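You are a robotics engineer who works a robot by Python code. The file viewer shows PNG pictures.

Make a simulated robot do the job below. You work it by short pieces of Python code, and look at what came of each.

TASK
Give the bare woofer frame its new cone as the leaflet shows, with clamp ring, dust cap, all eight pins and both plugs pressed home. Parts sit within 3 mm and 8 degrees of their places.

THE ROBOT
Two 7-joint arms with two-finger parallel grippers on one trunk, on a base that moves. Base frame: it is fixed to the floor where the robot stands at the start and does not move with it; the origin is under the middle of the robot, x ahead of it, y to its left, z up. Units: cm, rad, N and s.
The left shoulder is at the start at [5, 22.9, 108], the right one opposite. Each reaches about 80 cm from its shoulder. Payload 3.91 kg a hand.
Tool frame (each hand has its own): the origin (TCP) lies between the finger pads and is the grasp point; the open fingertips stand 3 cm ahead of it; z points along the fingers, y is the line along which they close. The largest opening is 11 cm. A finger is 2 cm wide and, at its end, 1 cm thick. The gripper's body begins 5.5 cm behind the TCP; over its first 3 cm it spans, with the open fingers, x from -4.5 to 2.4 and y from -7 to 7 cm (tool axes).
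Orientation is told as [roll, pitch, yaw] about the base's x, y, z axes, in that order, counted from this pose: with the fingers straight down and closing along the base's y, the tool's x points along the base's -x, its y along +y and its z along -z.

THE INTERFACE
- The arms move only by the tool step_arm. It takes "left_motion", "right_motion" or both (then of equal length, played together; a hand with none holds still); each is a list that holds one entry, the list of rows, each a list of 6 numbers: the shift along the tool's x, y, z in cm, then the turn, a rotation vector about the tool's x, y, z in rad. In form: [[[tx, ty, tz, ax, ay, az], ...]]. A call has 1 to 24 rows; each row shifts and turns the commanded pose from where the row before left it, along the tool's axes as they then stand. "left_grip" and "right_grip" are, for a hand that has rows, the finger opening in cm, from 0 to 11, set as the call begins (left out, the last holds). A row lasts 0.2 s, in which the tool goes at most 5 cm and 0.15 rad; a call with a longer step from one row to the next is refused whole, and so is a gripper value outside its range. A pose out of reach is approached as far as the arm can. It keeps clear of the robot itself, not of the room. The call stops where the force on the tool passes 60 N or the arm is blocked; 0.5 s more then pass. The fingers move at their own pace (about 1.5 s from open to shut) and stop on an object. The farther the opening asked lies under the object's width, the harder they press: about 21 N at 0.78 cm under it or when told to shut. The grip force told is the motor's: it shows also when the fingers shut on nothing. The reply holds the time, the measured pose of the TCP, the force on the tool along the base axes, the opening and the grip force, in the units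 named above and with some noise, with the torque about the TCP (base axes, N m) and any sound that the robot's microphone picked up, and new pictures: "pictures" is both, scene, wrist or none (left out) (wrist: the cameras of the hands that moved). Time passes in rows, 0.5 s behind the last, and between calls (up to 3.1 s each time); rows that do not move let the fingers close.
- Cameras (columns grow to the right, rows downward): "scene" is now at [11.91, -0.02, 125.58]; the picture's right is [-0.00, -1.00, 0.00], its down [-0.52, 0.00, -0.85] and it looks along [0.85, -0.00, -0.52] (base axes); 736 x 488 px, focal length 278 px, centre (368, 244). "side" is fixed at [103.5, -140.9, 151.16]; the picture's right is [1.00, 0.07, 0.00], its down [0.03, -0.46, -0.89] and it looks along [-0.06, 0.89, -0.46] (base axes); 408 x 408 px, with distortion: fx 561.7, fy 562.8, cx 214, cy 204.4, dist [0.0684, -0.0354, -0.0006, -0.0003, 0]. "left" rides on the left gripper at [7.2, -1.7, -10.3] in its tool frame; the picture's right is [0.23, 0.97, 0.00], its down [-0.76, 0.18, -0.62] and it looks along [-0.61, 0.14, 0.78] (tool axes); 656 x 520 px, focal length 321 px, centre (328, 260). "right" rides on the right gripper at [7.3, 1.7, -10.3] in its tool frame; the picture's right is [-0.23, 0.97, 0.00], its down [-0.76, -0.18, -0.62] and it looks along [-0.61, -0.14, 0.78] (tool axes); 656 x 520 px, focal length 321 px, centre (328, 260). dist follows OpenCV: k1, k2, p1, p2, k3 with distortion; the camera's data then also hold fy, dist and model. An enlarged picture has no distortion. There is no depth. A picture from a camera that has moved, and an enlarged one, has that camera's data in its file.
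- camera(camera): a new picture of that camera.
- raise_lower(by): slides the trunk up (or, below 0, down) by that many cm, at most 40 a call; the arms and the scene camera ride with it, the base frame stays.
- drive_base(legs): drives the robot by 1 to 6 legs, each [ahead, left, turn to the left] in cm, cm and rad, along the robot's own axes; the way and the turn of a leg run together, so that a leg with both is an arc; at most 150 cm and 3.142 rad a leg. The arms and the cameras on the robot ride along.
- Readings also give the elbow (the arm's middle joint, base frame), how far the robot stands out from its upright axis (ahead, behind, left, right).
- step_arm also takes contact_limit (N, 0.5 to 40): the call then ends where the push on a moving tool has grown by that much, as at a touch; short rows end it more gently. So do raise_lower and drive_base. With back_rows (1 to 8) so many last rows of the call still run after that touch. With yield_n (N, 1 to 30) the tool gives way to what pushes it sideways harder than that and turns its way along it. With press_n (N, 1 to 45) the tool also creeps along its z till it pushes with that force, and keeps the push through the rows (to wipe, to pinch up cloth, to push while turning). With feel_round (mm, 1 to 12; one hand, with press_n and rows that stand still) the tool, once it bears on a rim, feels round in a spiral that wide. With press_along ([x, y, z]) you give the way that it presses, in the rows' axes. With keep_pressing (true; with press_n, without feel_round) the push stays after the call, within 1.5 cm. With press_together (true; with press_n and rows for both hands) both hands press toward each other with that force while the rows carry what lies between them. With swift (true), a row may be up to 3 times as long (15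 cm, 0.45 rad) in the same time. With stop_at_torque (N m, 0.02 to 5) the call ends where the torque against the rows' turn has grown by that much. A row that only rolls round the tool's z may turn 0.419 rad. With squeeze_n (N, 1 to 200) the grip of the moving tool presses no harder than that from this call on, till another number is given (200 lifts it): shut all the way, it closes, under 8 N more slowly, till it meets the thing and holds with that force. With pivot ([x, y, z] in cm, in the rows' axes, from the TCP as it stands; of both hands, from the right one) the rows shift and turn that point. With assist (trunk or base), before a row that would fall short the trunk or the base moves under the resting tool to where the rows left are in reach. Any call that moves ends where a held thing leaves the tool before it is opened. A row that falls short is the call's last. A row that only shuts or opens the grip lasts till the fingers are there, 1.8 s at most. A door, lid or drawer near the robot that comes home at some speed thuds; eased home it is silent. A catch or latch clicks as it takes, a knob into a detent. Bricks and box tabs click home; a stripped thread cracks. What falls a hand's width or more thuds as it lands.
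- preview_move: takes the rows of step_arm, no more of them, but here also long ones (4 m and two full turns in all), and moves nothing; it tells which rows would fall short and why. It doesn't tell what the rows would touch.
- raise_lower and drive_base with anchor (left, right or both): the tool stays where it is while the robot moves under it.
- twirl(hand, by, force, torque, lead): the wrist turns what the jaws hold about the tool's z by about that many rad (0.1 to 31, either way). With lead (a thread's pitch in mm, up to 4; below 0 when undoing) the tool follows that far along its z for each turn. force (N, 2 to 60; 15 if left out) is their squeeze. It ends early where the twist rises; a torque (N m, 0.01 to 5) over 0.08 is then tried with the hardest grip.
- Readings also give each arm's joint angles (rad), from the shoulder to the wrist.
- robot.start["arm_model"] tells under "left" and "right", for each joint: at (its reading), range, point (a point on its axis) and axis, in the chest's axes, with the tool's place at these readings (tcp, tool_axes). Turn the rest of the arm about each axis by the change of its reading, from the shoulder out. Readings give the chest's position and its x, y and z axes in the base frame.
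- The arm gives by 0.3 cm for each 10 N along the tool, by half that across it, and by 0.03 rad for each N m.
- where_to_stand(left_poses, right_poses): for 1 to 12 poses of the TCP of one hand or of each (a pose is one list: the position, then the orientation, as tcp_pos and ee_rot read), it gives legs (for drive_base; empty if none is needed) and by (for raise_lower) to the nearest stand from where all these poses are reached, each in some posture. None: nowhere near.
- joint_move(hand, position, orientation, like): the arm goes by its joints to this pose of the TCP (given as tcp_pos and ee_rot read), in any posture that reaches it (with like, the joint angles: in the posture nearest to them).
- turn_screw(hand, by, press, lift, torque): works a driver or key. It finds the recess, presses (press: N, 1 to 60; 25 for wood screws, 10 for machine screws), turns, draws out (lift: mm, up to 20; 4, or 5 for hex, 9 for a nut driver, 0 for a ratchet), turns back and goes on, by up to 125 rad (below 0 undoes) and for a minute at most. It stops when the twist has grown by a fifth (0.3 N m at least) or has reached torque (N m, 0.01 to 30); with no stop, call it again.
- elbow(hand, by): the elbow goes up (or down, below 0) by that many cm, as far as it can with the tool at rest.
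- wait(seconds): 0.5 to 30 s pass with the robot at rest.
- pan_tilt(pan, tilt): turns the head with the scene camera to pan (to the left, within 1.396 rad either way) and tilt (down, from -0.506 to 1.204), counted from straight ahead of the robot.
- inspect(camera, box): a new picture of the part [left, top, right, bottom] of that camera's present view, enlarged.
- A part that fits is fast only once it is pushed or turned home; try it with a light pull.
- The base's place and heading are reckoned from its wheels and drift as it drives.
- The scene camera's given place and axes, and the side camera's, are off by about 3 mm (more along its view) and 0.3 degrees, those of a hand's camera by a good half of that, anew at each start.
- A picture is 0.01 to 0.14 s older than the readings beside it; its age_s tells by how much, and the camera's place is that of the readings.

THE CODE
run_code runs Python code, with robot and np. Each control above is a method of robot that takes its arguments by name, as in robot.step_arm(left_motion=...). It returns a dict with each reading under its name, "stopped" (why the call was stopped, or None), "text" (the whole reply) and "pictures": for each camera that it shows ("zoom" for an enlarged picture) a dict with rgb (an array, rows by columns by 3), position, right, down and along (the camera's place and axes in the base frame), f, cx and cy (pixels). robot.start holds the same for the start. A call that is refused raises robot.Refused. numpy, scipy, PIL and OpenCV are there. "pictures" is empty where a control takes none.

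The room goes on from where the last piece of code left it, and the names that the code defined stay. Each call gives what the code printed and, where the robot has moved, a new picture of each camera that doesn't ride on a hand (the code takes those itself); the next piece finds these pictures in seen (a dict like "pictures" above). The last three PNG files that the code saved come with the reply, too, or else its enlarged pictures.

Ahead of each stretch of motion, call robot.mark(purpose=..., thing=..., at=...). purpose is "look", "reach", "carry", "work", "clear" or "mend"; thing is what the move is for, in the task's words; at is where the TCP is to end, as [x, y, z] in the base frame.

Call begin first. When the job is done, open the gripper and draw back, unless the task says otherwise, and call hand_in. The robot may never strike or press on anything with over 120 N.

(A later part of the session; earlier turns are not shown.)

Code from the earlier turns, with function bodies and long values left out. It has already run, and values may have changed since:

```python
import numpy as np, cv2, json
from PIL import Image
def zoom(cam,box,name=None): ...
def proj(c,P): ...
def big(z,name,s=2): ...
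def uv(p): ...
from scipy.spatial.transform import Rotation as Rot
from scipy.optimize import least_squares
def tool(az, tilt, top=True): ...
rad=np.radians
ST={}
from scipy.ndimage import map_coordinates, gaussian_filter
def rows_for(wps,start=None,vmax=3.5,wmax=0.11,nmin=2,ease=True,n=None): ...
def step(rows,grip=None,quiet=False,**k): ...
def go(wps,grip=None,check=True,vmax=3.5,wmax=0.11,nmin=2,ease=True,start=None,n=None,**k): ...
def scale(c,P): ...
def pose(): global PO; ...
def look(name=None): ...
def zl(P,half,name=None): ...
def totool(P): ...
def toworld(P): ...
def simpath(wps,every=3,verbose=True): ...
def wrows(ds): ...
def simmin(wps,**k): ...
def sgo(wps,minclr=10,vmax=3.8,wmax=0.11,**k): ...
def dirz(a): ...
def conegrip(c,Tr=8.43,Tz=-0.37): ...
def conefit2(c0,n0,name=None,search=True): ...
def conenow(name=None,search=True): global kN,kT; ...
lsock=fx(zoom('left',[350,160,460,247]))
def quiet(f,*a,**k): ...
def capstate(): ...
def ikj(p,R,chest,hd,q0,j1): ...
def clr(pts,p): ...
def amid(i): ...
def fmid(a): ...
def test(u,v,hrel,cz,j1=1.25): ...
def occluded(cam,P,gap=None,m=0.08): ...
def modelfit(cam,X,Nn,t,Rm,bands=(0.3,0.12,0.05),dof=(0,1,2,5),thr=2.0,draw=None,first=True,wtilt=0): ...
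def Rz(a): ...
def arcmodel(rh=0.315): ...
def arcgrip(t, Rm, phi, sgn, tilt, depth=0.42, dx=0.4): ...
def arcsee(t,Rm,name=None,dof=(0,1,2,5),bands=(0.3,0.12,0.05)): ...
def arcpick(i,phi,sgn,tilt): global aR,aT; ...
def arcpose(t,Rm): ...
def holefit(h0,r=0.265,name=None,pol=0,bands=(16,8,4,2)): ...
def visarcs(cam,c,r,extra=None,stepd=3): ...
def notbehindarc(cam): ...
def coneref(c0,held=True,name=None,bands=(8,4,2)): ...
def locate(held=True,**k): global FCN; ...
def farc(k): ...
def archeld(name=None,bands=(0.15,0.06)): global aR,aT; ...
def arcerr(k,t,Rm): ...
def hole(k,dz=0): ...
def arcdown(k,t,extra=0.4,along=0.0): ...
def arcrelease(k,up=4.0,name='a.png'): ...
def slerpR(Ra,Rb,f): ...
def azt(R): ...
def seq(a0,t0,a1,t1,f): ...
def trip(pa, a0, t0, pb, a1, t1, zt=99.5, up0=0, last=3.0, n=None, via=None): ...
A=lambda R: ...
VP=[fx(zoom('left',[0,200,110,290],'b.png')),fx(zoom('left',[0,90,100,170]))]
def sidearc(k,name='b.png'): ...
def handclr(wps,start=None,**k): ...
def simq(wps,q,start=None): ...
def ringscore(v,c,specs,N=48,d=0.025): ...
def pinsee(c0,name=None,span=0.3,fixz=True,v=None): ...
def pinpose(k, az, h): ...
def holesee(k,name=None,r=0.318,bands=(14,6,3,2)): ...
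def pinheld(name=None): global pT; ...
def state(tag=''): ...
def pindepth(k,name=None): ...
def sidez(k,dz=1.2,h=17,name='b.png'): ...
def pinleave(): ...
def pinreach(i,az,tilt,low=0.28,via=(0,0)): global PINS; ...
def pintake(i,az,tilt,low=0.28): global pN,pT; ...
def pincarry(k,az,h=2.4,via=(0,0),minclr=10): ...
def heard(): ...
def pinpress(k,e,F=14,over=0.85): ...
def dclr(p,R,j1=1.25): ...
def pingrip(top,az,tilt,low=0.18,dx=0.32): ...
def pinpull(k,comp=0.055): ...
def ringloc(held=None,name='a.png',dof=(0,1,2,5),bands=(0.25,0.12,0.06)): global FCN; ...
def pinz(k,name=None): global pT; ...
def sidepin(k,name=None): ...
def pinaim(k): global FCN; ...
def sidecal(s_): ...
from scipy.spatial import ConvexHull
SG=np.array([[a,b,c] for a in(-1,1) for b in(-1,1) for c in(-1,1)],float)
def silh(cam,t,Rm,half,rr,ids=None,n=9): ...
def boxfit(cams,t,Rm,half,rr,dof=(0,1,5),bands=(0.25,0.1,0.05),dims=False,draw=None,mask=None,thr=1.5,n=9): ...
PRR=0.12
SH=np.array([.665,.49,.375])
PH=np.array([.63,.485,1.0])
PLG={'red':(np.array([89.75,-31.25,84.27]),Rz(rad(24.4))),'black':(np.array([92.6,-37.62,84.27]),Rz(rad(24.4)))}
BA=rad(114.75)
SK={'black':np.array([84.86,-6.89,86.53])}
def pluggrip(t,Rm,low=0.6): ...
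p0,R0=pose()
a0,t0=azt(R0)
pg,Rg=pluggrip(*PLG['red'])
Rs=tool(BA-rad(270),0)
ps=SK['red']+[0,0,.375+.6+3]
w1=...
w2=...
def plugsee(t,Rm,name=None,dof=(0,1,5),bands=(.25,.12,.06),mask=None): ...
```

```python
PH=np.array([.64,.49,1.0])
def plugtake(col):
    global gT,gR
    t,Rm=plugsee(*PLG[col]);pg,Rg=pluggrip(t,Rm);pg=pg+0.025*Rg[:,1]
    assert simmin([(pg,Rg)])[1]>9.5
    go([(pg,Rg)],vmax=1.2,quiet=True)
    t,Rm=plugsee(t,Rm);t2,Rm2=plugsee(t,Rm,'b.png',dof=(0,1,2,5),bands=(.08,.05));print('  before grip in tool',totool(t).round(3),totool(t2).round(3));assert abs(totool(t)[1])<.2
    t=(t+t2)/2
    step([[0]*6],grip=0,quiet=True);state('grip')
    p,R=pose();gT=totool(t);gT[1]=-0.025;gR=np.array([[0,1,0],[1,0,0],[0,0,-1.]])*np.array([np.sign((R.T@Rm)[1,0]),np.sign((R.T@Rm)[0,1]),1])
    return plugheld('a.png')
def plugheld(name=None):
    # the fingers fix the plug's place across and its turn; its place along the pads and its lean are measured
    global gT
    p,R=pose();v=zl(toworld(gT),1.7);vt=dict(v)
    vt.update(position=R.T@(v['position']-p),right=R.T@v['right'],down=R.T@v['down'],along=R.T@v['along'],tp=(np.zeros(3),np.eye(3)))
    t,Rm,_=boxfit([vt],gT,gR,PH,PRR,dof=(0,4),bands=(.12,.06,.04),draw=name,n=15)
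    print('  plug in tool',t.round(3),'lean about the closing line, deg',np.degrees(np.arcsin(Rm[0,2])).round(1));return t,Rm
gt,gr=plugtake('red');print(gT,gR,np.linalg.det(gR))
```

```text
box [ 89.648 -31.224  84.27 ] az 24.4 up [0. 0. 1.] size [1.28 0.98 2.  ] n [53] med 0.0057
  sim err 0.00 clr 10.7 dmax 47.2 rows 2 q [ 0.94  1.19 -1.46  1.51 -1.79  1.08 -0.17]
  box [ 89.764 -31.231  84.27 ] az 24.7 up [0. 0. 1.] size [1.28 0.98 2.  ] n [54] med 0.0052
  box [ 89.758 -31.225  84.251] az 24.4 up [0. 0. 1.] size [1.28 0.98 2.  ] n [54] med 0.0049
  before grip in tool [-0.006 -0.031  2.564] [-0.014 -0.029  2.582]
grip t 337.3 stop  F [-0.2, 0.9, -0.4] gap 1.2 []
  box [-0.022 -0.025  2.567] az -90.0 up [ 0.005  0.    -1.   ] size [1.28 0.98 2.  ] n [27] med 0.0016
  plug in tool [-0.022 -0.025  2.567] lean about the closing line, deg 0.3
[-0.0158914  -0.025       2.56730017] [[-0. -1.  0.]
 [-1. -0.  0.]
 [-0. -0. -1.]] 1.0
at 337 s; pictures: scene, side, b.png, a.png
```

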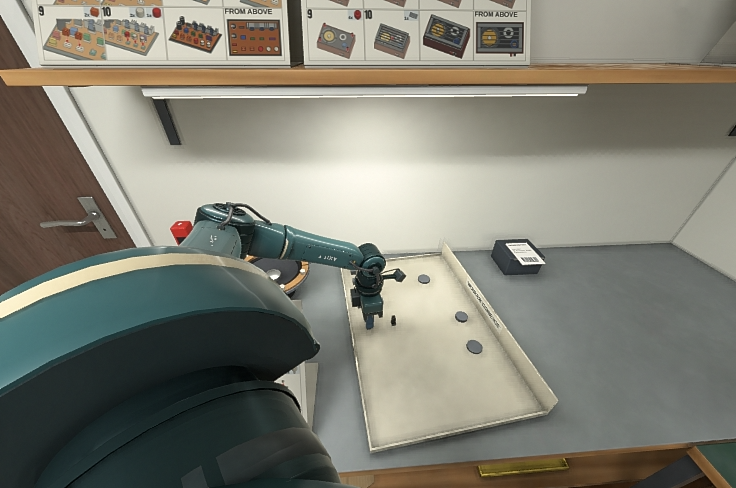

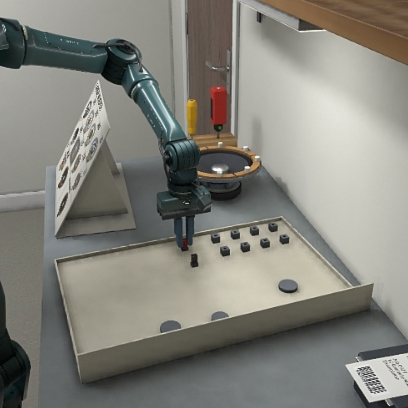

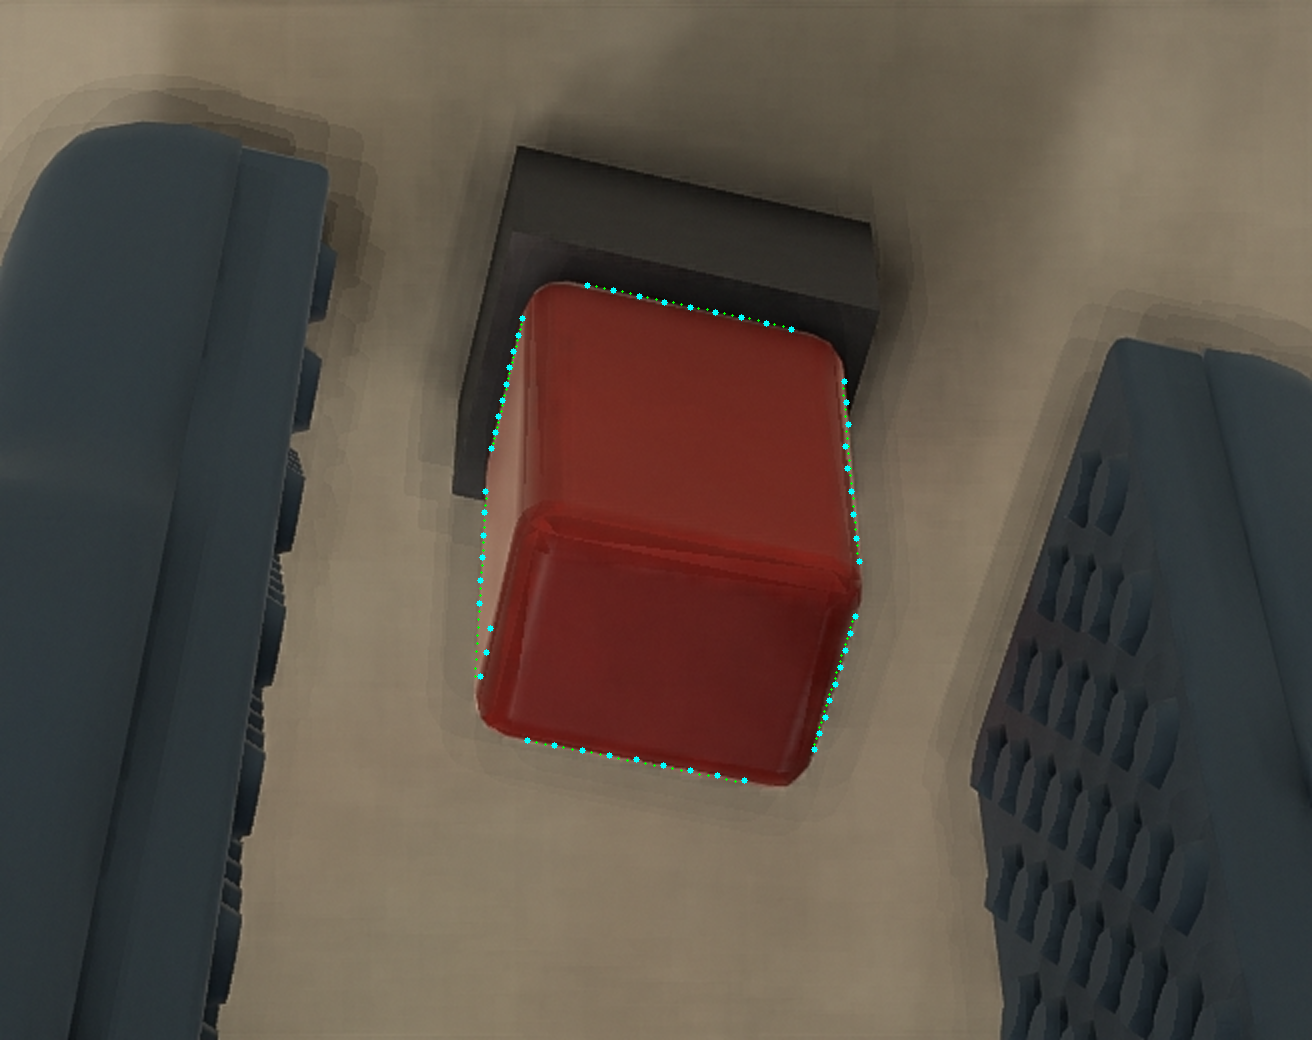

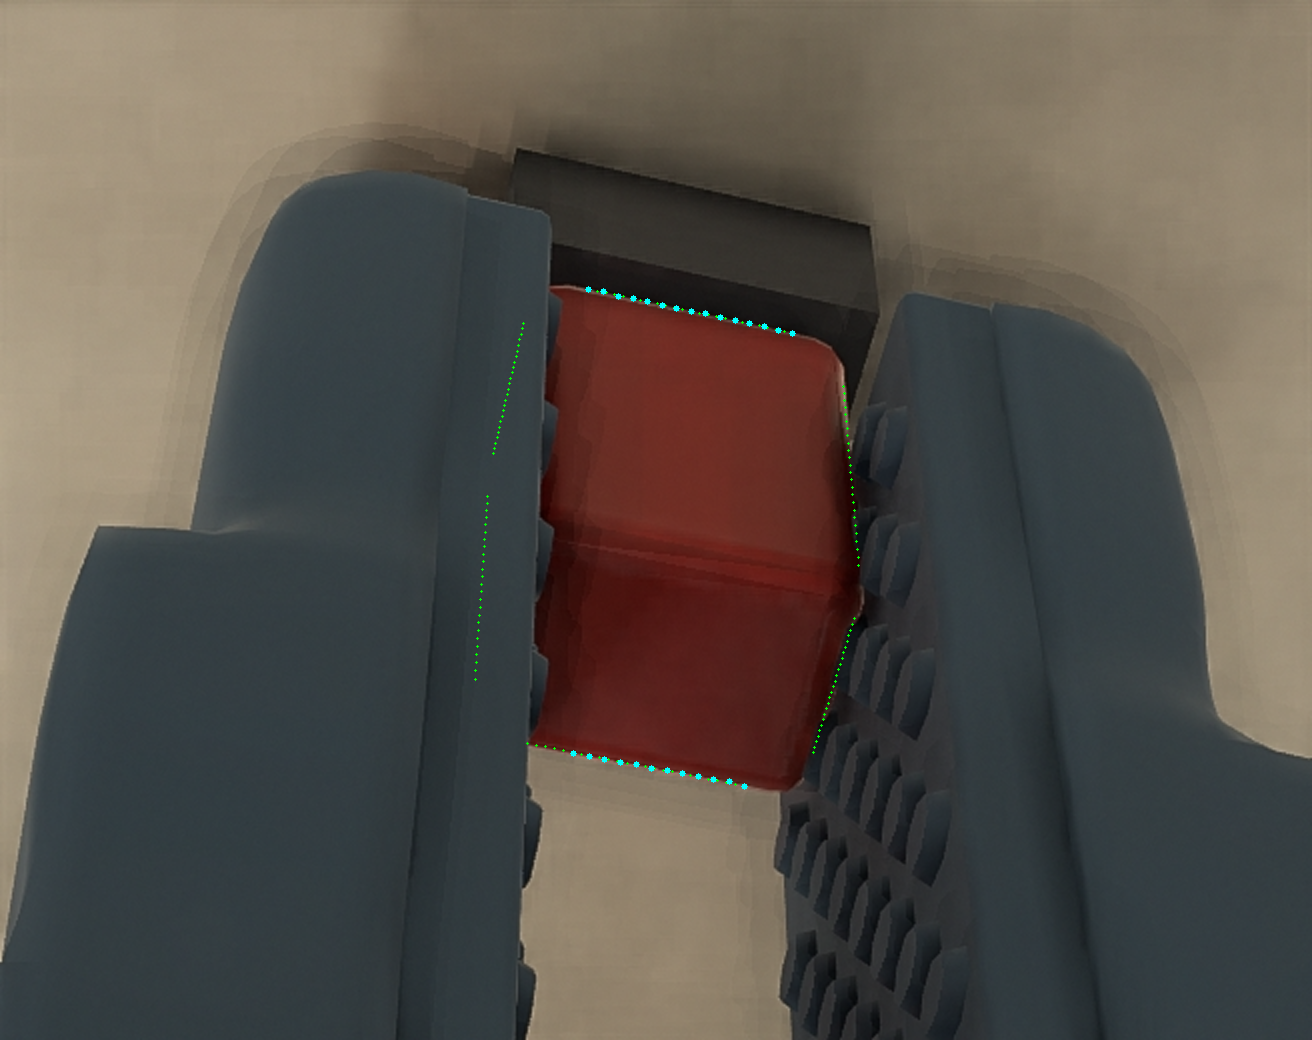

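```python
def plugpose(col,h):
    R=tool(BA-rad(270),0);return SK[col]+[0,0,.375+1.0+h]-R@gT,R
ps,Rs=plugpose('red',0)
robot.mark(purpose='carry',thing='red plug',at=list(ps))
step(wrows([[0,0,.4],[0,0,1.0],[0,0,1.6]]),quiet=True);state()
def sideat(P,name='b.png',h=17):
    side=robot.camera(camera='side')['pictures']['side'];q=proj(side,np.array(P)-[0.68,0,-.22])[0];s=zoom('side',[q[0]-h,q[1]-h,q[0]+h,q[1]+h])
    if name: big(s,name)
    return sidecal(s)
s3=sideat(toworld(gT)-[0,0,1.5]);v=zl(PLG['red'][0]-[0,0,1],1.7,'a.png')
```

```text
t 338.4 stop  F [0.0, 0.3, -1.0] gap 1.2 []
at 338 s; pictures: scene, side, b.png, a.png
```

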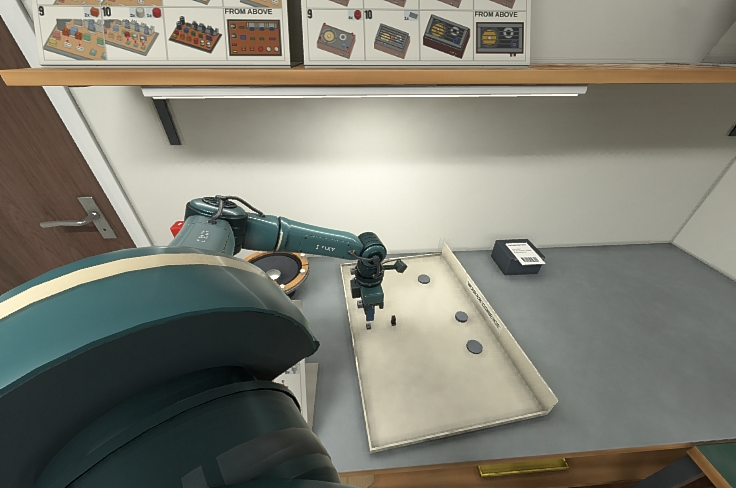

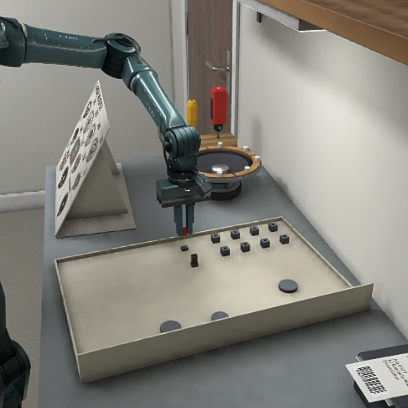

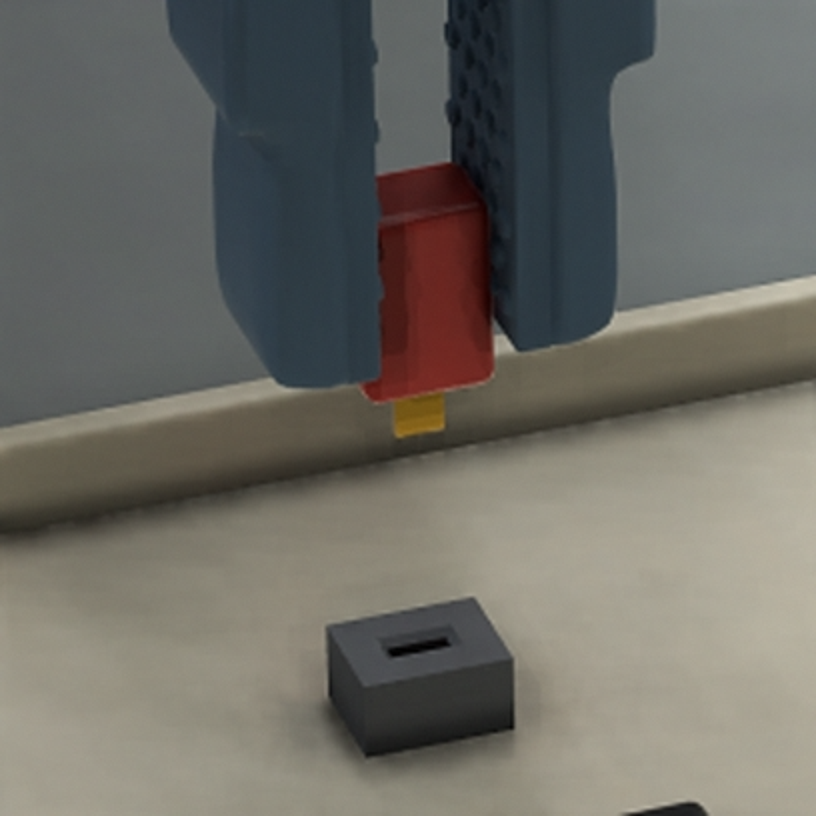

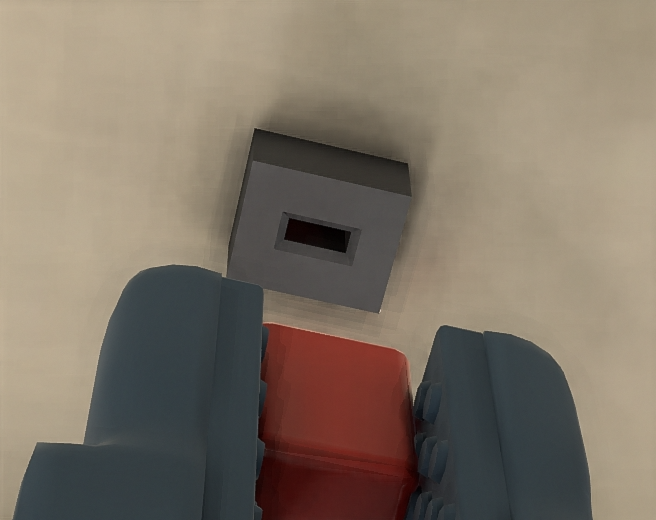

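```python
def plugcarry(col,h=2.0,lift=None):
    p0,R0=pose();ps,Rs=plugpose(col,0);a0,a1=A(R0),BA-rad(270);out=-dirz(BA-rad(90));rows=[]
    if lift: rows=wrows(lift);p0=p0+np.sum(lift,0)
    d=ps-p0
    w=[(np.r_[(p0+.17*d)[:2],95.0],seq(a0,0,a1,0,.18)),(np.r_[(p0+.58*d)[:2]+[.4,0],98.7],seq(a0,0,a1,0,.6)),(np.r_[(p0+.96*d+.3*out)[:2],98.0],seq(a0,0,a1,0,.97)),(ps+.2*out+[0,0,5.2],Rs),(ps+[0,0,h],Rs)]
    assert handclr(w,start=(p0,R0))>6;me,mc=simmin([(p0,R0)]+w);assert me<.2 and mc>9.5
    rows+=rows_for(w,start=(p0,R0),vmax=3.3,wmax=.12)[0]
    t=robot.preview_move(left_motion=[rows[:24]])['text'];assert 'every row is in reach' in t,t
    step(rows,quiet=True);state('over socket')
plugcarry('red')
look('l.png');v=zl((SK['red']+SK['black'])/2+[0,0,.5],3.0,'a.png');s3=sideat(SK['red']+[0,0,1.5])
```

```text
hand clearance: leaflet 7.1, drivers 17.3, deepest u 86.0
  sim err 0.00 clr 11.9 dmax 46.1 rows 19 q [ 0.98  1.84 -1.73  1.6  -1.4   0.84 -2.41]
over socket t 342.4 stop  F [-0.6, 0.2, 0.4] gap 1.2 []
at 342 s; pictures: scene, side, l.png, a.png, b.png
```

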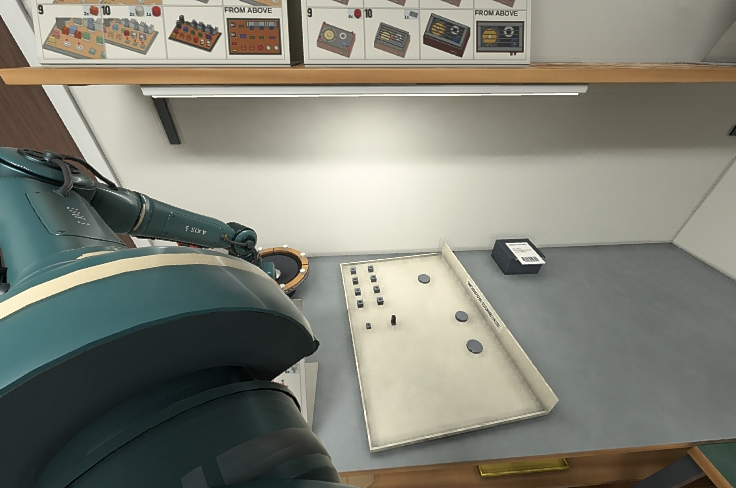

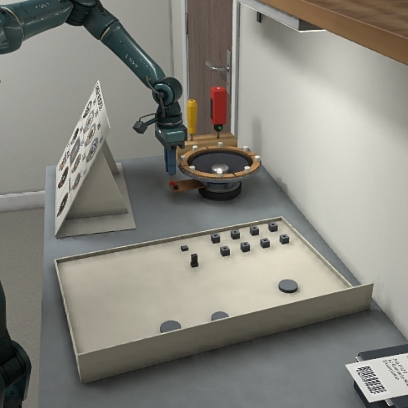

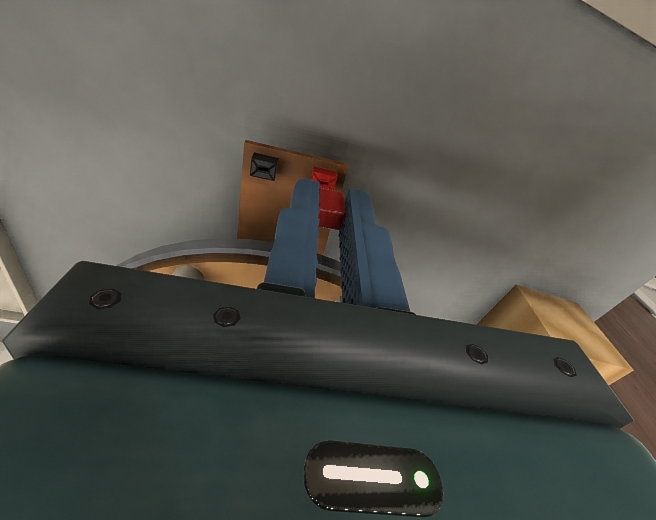

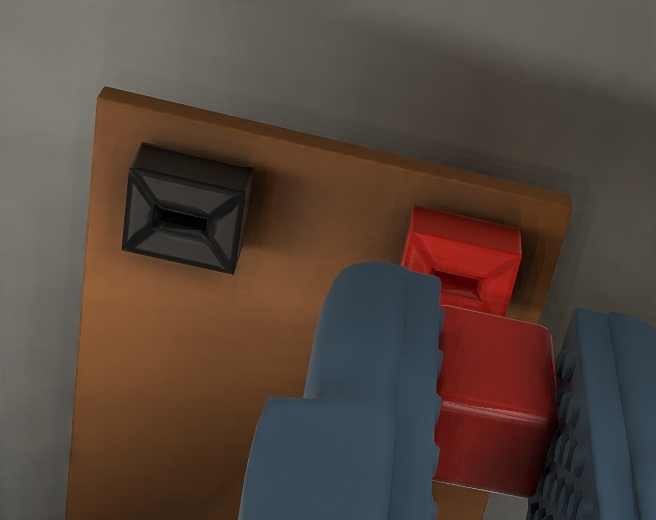

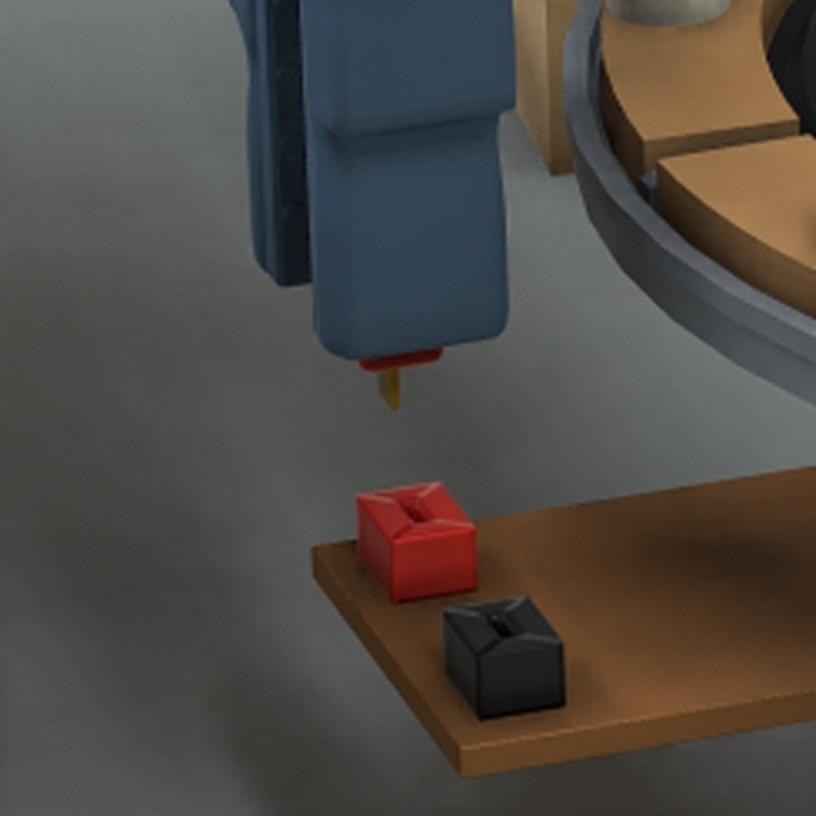

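```python
def notbehindplug(cam,P):
    p,R=cam['tp'];o=R.T@(cam['position']-p);Q=(P-p)@R;d=Q-o;lo_=gT-[.56,.7,1.06];hi_=gT+[.56,.7,1.06]
    t0=(lo_-o)/d;t1=(hi_-o)/d;tn=np.minimum(t0,t1).max(1);tf=np.maximum(t0,t1).min(1);return ~((tn<tf)&(tn<1))
def socksee(col,name=None,t=None,dof=(0,1,5),bands=(.25,.1,.05),dims=False,held=True):
    t=SK[col] if t is None else t;v=zl(t,1.5)
    return boxfit([v],t,Rz(BA),SH,0.01,dof=dof,bands=bands,draw=name,mask=notbehindplug if held else None,dims=dims,n=13)
tk,Rk,_=socksee('black','a.png');socksee('black',t=tk,dof=(0,1,2,5),bands=(.06,.04))
tr,Rr,_=socksee('red','b.png',t=tk+3.2*dirz(BA),dof=(0,1));print('separation',(tr-tk).round(3),np.linalg.norm(tr-tk).round(3),np.degrees(np.arctan2(*(tr-tk)[[1,0]])).round(1))
gt,gr=plugheld();p,R=pose();tip=p+R@(gt+gr@[0,0,-1.6]);print('tip',tip.round(3),'err',(tip-tr).round(3),'tool az',np.degrees(A(R)).round(1),'lean',(R@gr[:,2]).round(3))
print('side px: tip',proj(s3,tip)*2,'slot',proj(s3,tr+[0,0,.25])*2)
```

```text
box [84.873 -7.012 86.53 ] az 113.3 up [0. 0. 1.] size [1.33 0.98 0.75] n [74] med 0.0083
  box [84.964 -6.994 86.367] az 114.4 up [0. 0. 1.] size [1.33 0.98 0.75] n [78] med 0.0037
  box [83.499 -4.108 86.53 ] az 114.8 up [0. 0. 1.] size [1.33 0.98 0.75] n [46] med 0.004
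separation [-1.374  2.904  0.   ] 3.213 115.3
  box [-0.021 -0.025  2.567] az -90.0 up [ 0.007  0.    -1.   ] size [1.28 0.98 2.  ] n [27] med 0.0017
  plug in tool [-0.021 -0.025  2.567] lean about the closing line, deg 0.4
tip [83.228 -3.932 88.286] err [-0.271  0.176  1.756] tool az -155.1 lean [-0.005 -0.001  1.   ]
side px: tip [[381.39814594 395.7386226 ]] slot [[407.88573559 524.78614798]]
at 342 s; pictures: a.png, b.png
```

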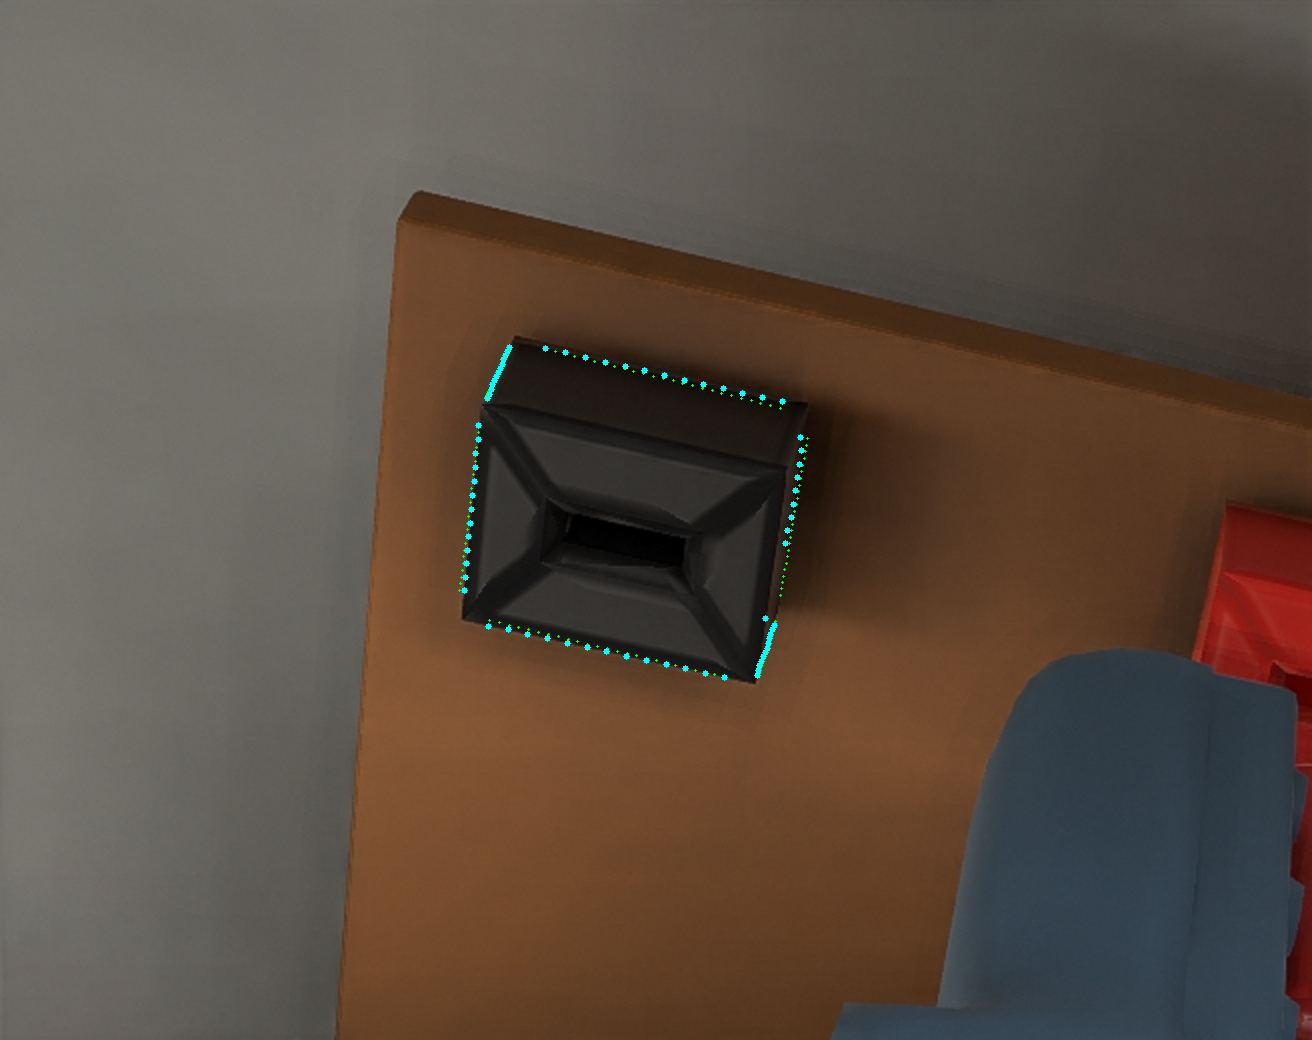

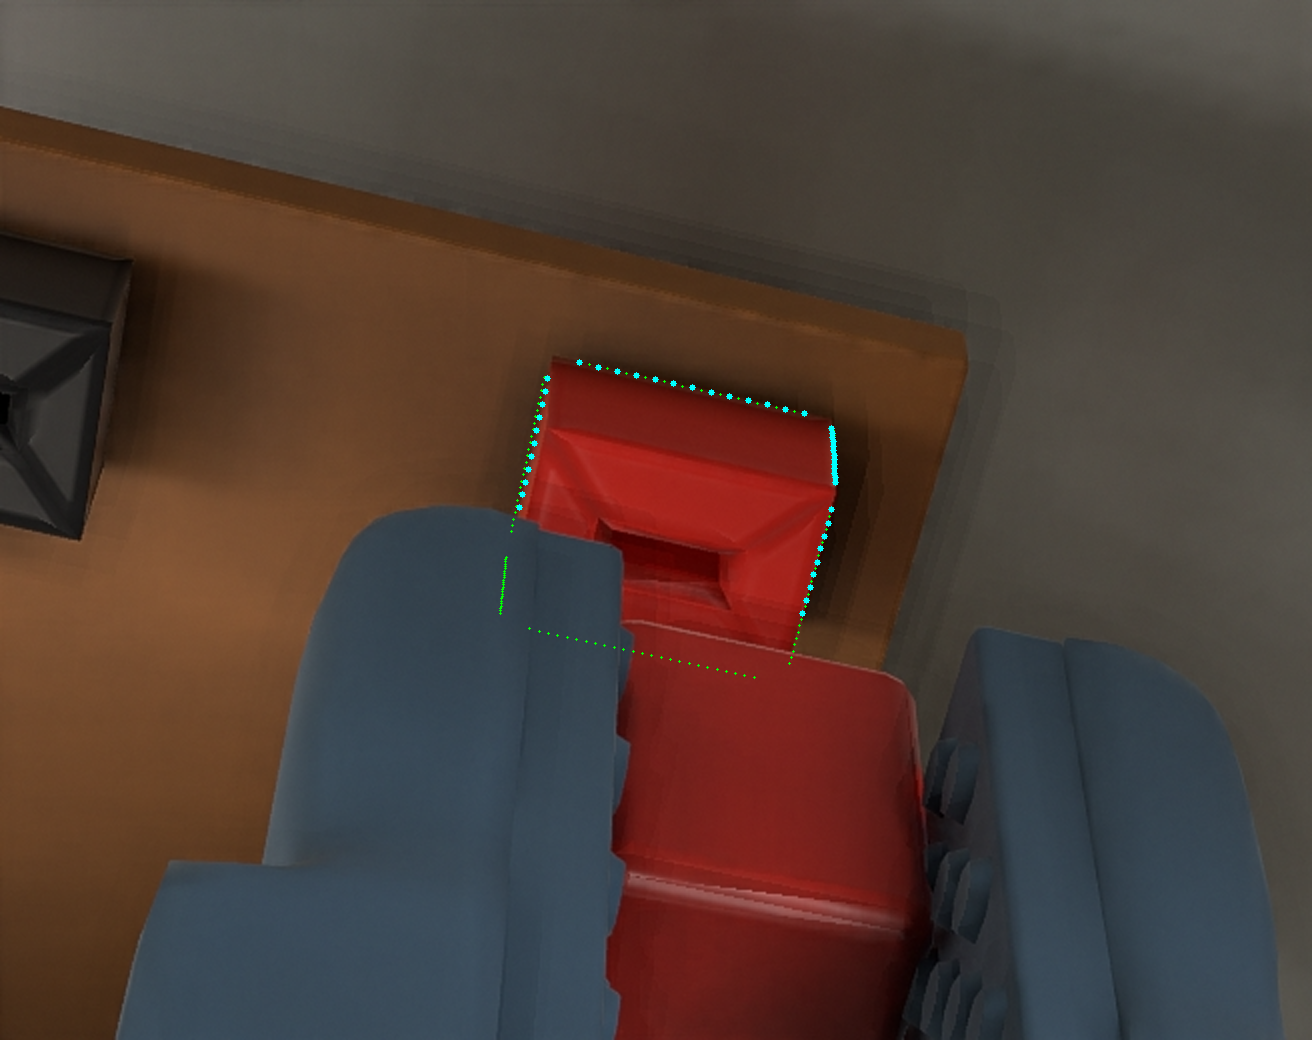

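```python
def plugaim(col):
    oth='black' if col=='red' else 'red'
    gt,gr=plugheld();tr,Rr,_=socksee(col,'a.png',dof=(0,1),bands=(.2,.08,.04));SK[col]=tr
    p,R=pose();tip=p+R@(gt+gr@[0,0,-1.6]);e=tip-tr;e[2]+=0.6-.375;s3=sideat(tr+[0,0,1.0])
    print('  error',e.round(3),'side px: tip',(proj(s3,tip)*2).round(),'slot',(proj(s3,tr+[0,0,.25])*2).round());return e
SK['red']=tr;SK['black']=tk
step(wrows([[.15,-.1,-.4],[.12,-.076,-.4],[0,0,-.2]]),contact_limit=4,quiet=True);state()
e=plugaim('red')
```

```text
t 343.5 stop  F [-0.9, 0.0, -0.4] gap 1.2 []
  box [-0.022 -0.025  2.567] az -90.0 up [ 0.005  0.    -1.   ] size [1.28 0.98 2.  ] n [27] med 0.002
  plug in tool [-0.022 -0.025  2.567] lean about the closing line, deg 0.3
  box [83.479 -4.088 86.53 ] az 114.8 up [0. 0. 1.] size [1.33 0.98 0.75] n [36] med 0.003
  error [-0.007 -0.018  0.944] side px: tip [[428. 439.]] slot [[430. 476.]]
at 343 s; pictures: scene, side, a.png, b.png
```

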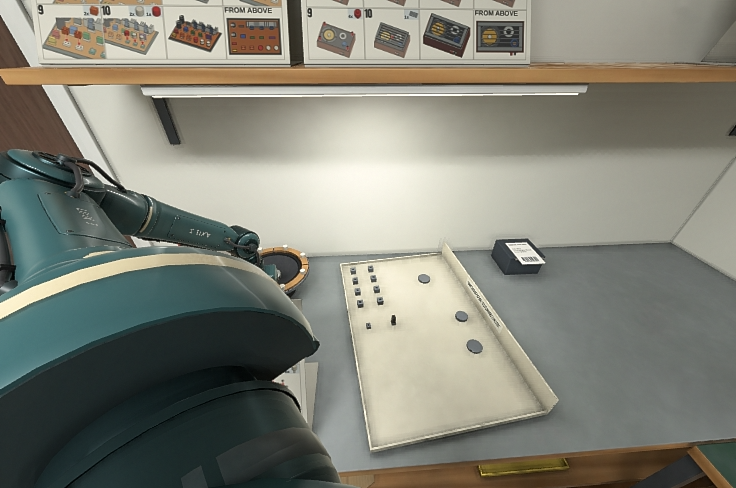

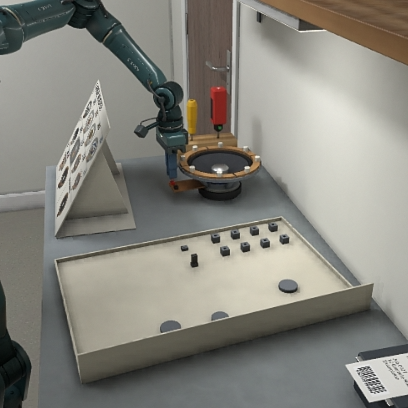

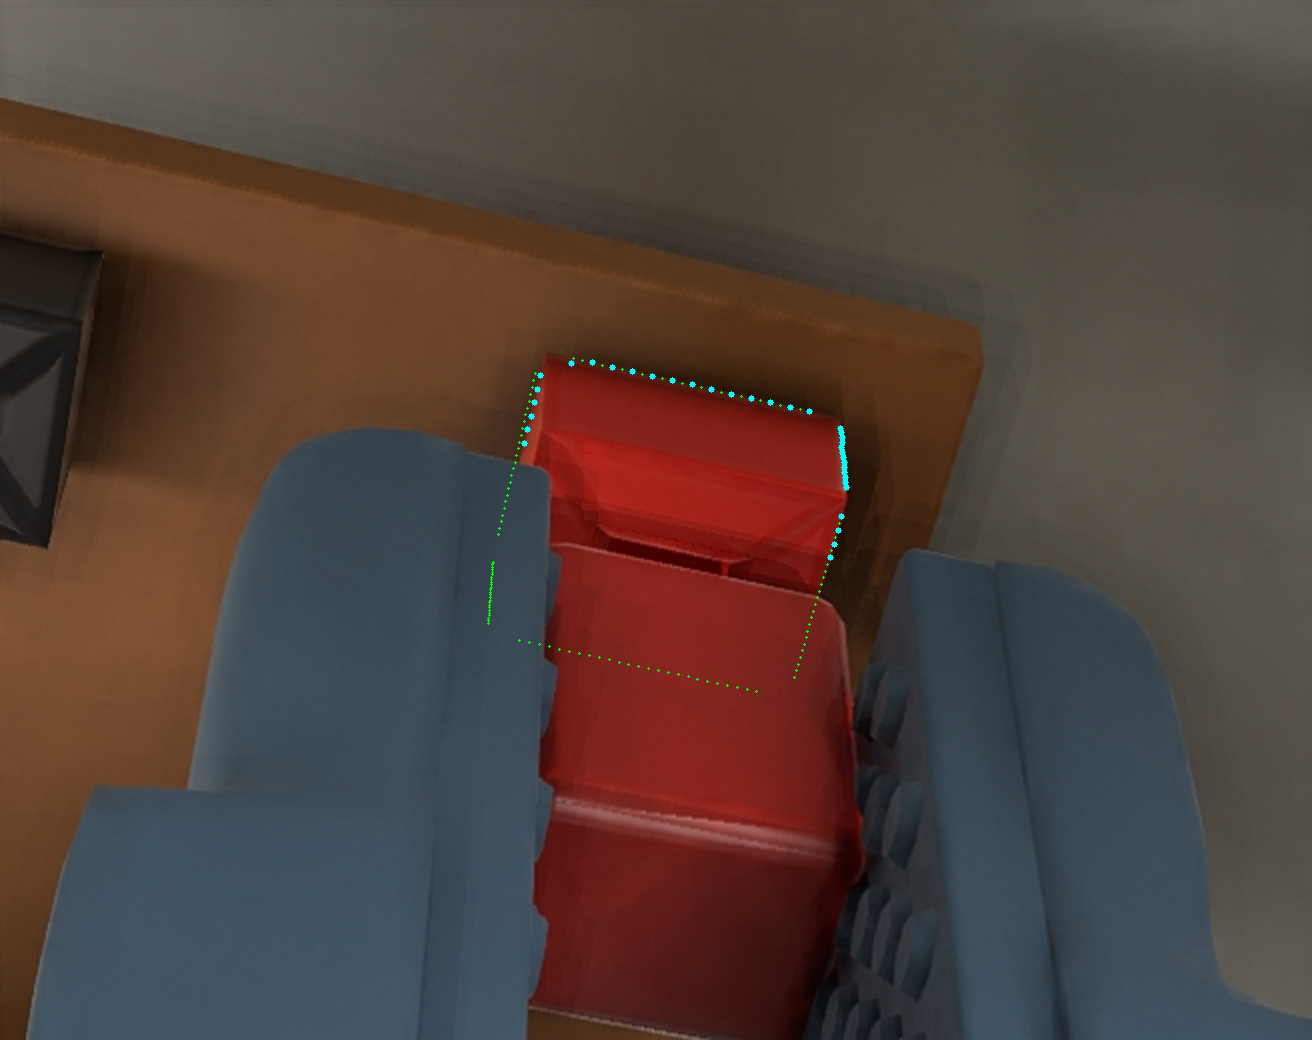

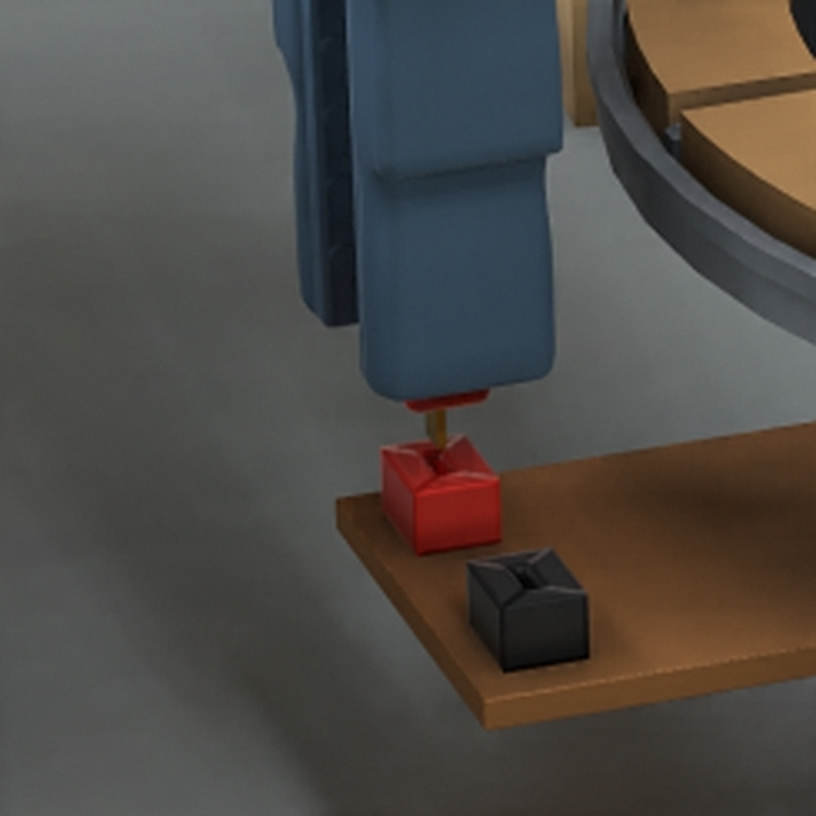

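```python
robot.mark(purpose='work',thing='red plug',at=list(pose()[0]-[0,0,.95]))
step(wrows([[.02,.015,-.16]]+[[0,0,-.16]]*9),contact_limit=10,quiet=True);state('press')
def plugdepth(col):
    oth='black' if col=='red' else 'red';gt,gr=plugheld('a.png');s3=sideat(SK[col]+[0,0,1.0]);return gt
plugdepth('red');tk,_,_=socksee('black',dof=(0,1),bands=(.15,.06));print('plug bottom vs socket top',(toworld(gT)-[0,0,1.375]-(tk+3.2*dirz(BA))).round(3))
```

```text
press t 346.1 stop stopped in row 10 (lef F [0.2, -1.1, 2.9] gap 1.2 ['heard: snap']
  box [-0.003 -0.025  2.567] az -90.0 up [-0.036  0.    -0.999] size [1.28 0.98 2.  ] n [27] med 0.0033
  plug in tool [-0.003 -0.025  2.567] lean about the closing line, deg -2.1
  box [84.929 -6.966 86.53 ] az 114.8 up [0. 0. 1.] size [1.33 0.98 0.75] n [78] med 0.0137
plug bottom vs socket top [-0.02  -0.031  0.014]
at 346 s; pictures: scene, side, a.png, b.png
```

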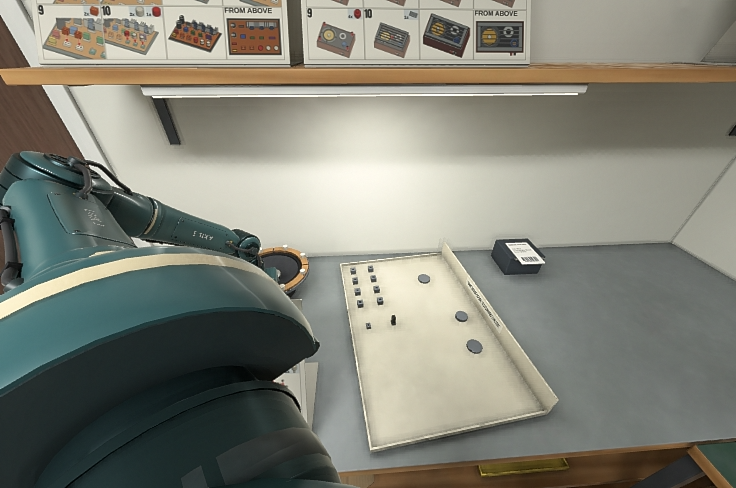

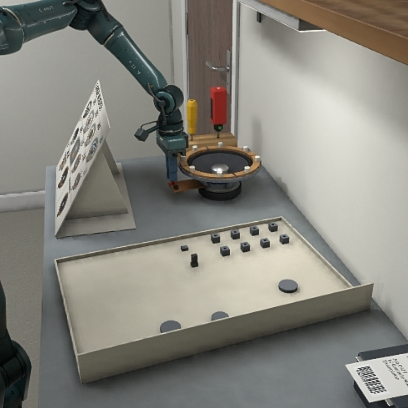

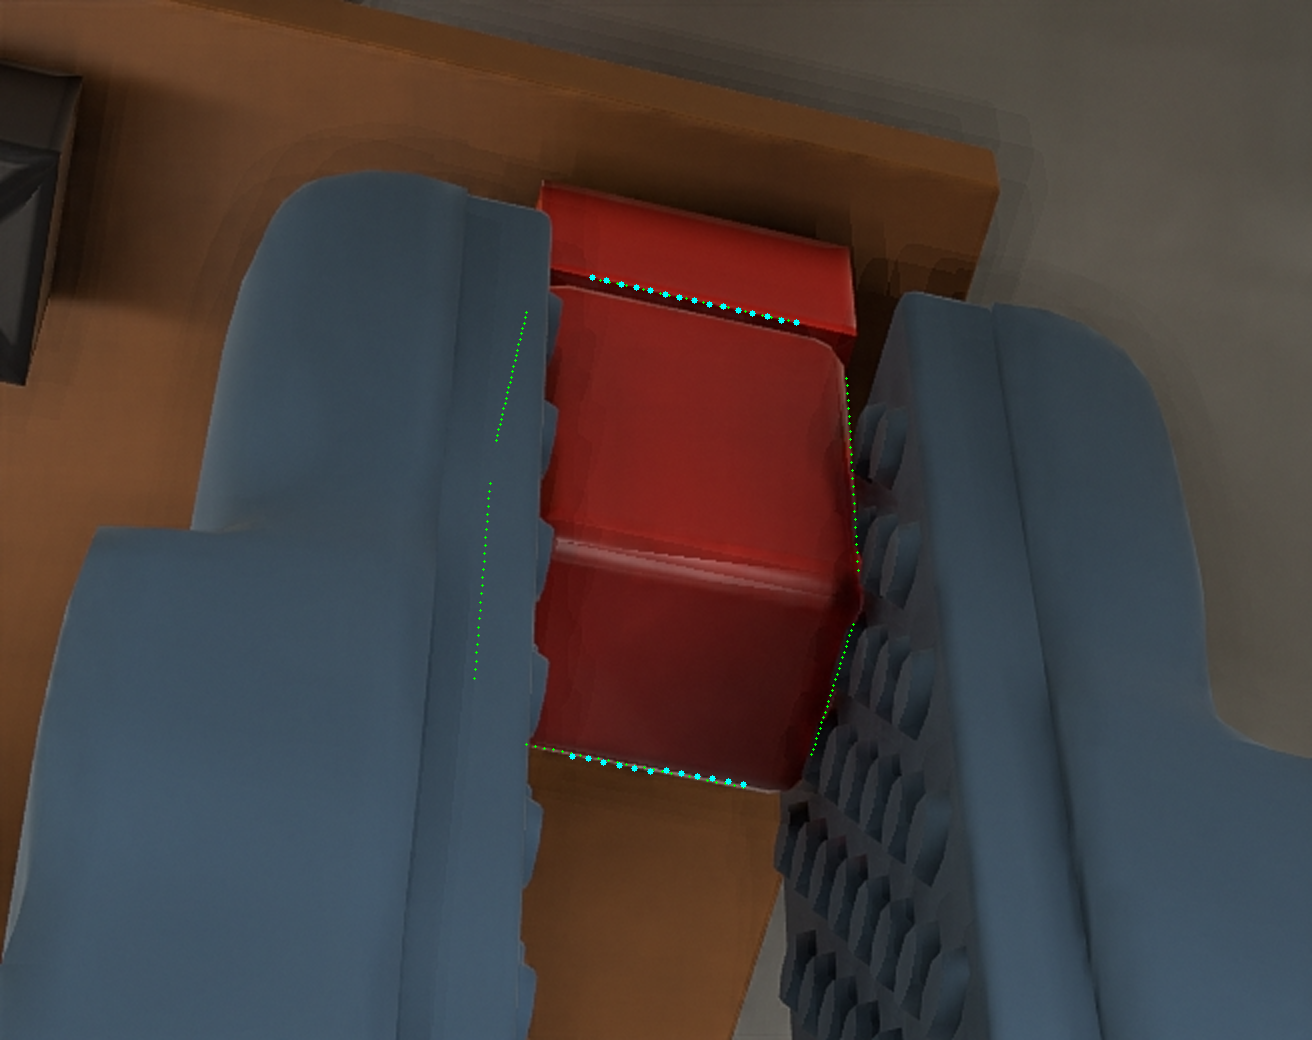

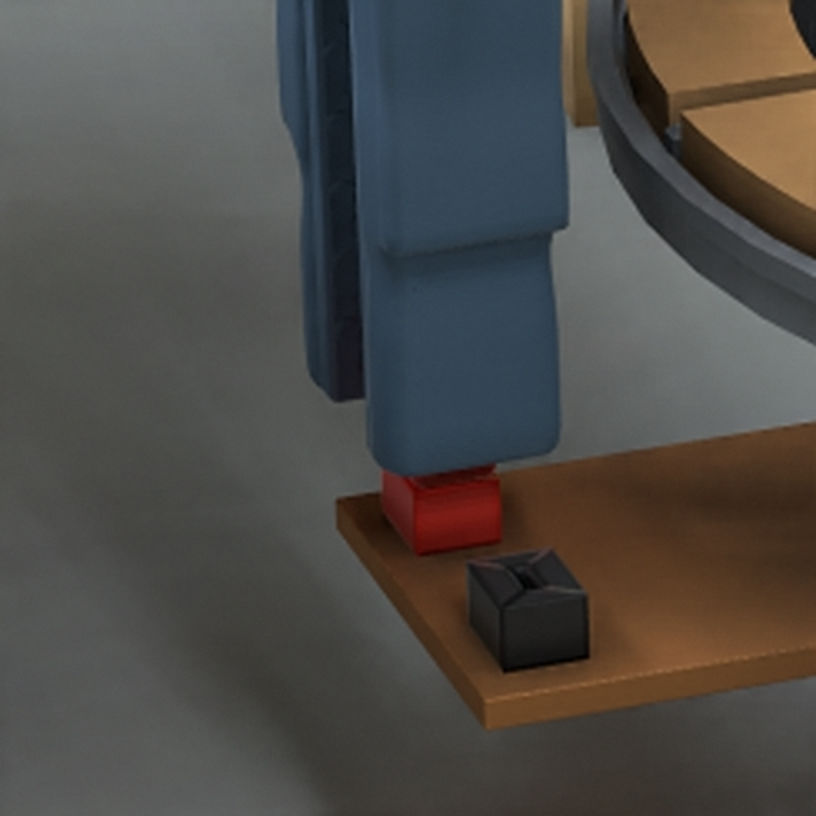

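```python
def plugpull(col):
    up=(ST['left_contact_force'][2]+3.5)*0.043
    step(wrows([[0,0,up/2]]*2+[[0,0,0]]*2),quiet=True);state('pull');v=zl(toworld(gT),1.7,'a.png');sideat(SK[col]+[0,0,1.0])
plugpull('red')
```

```text
pull t 346.9 stop  F [0.6, 0.3, -5.8] gap 1.2 []
at 347 s; pictures: scene, side, a.png, b.png
```

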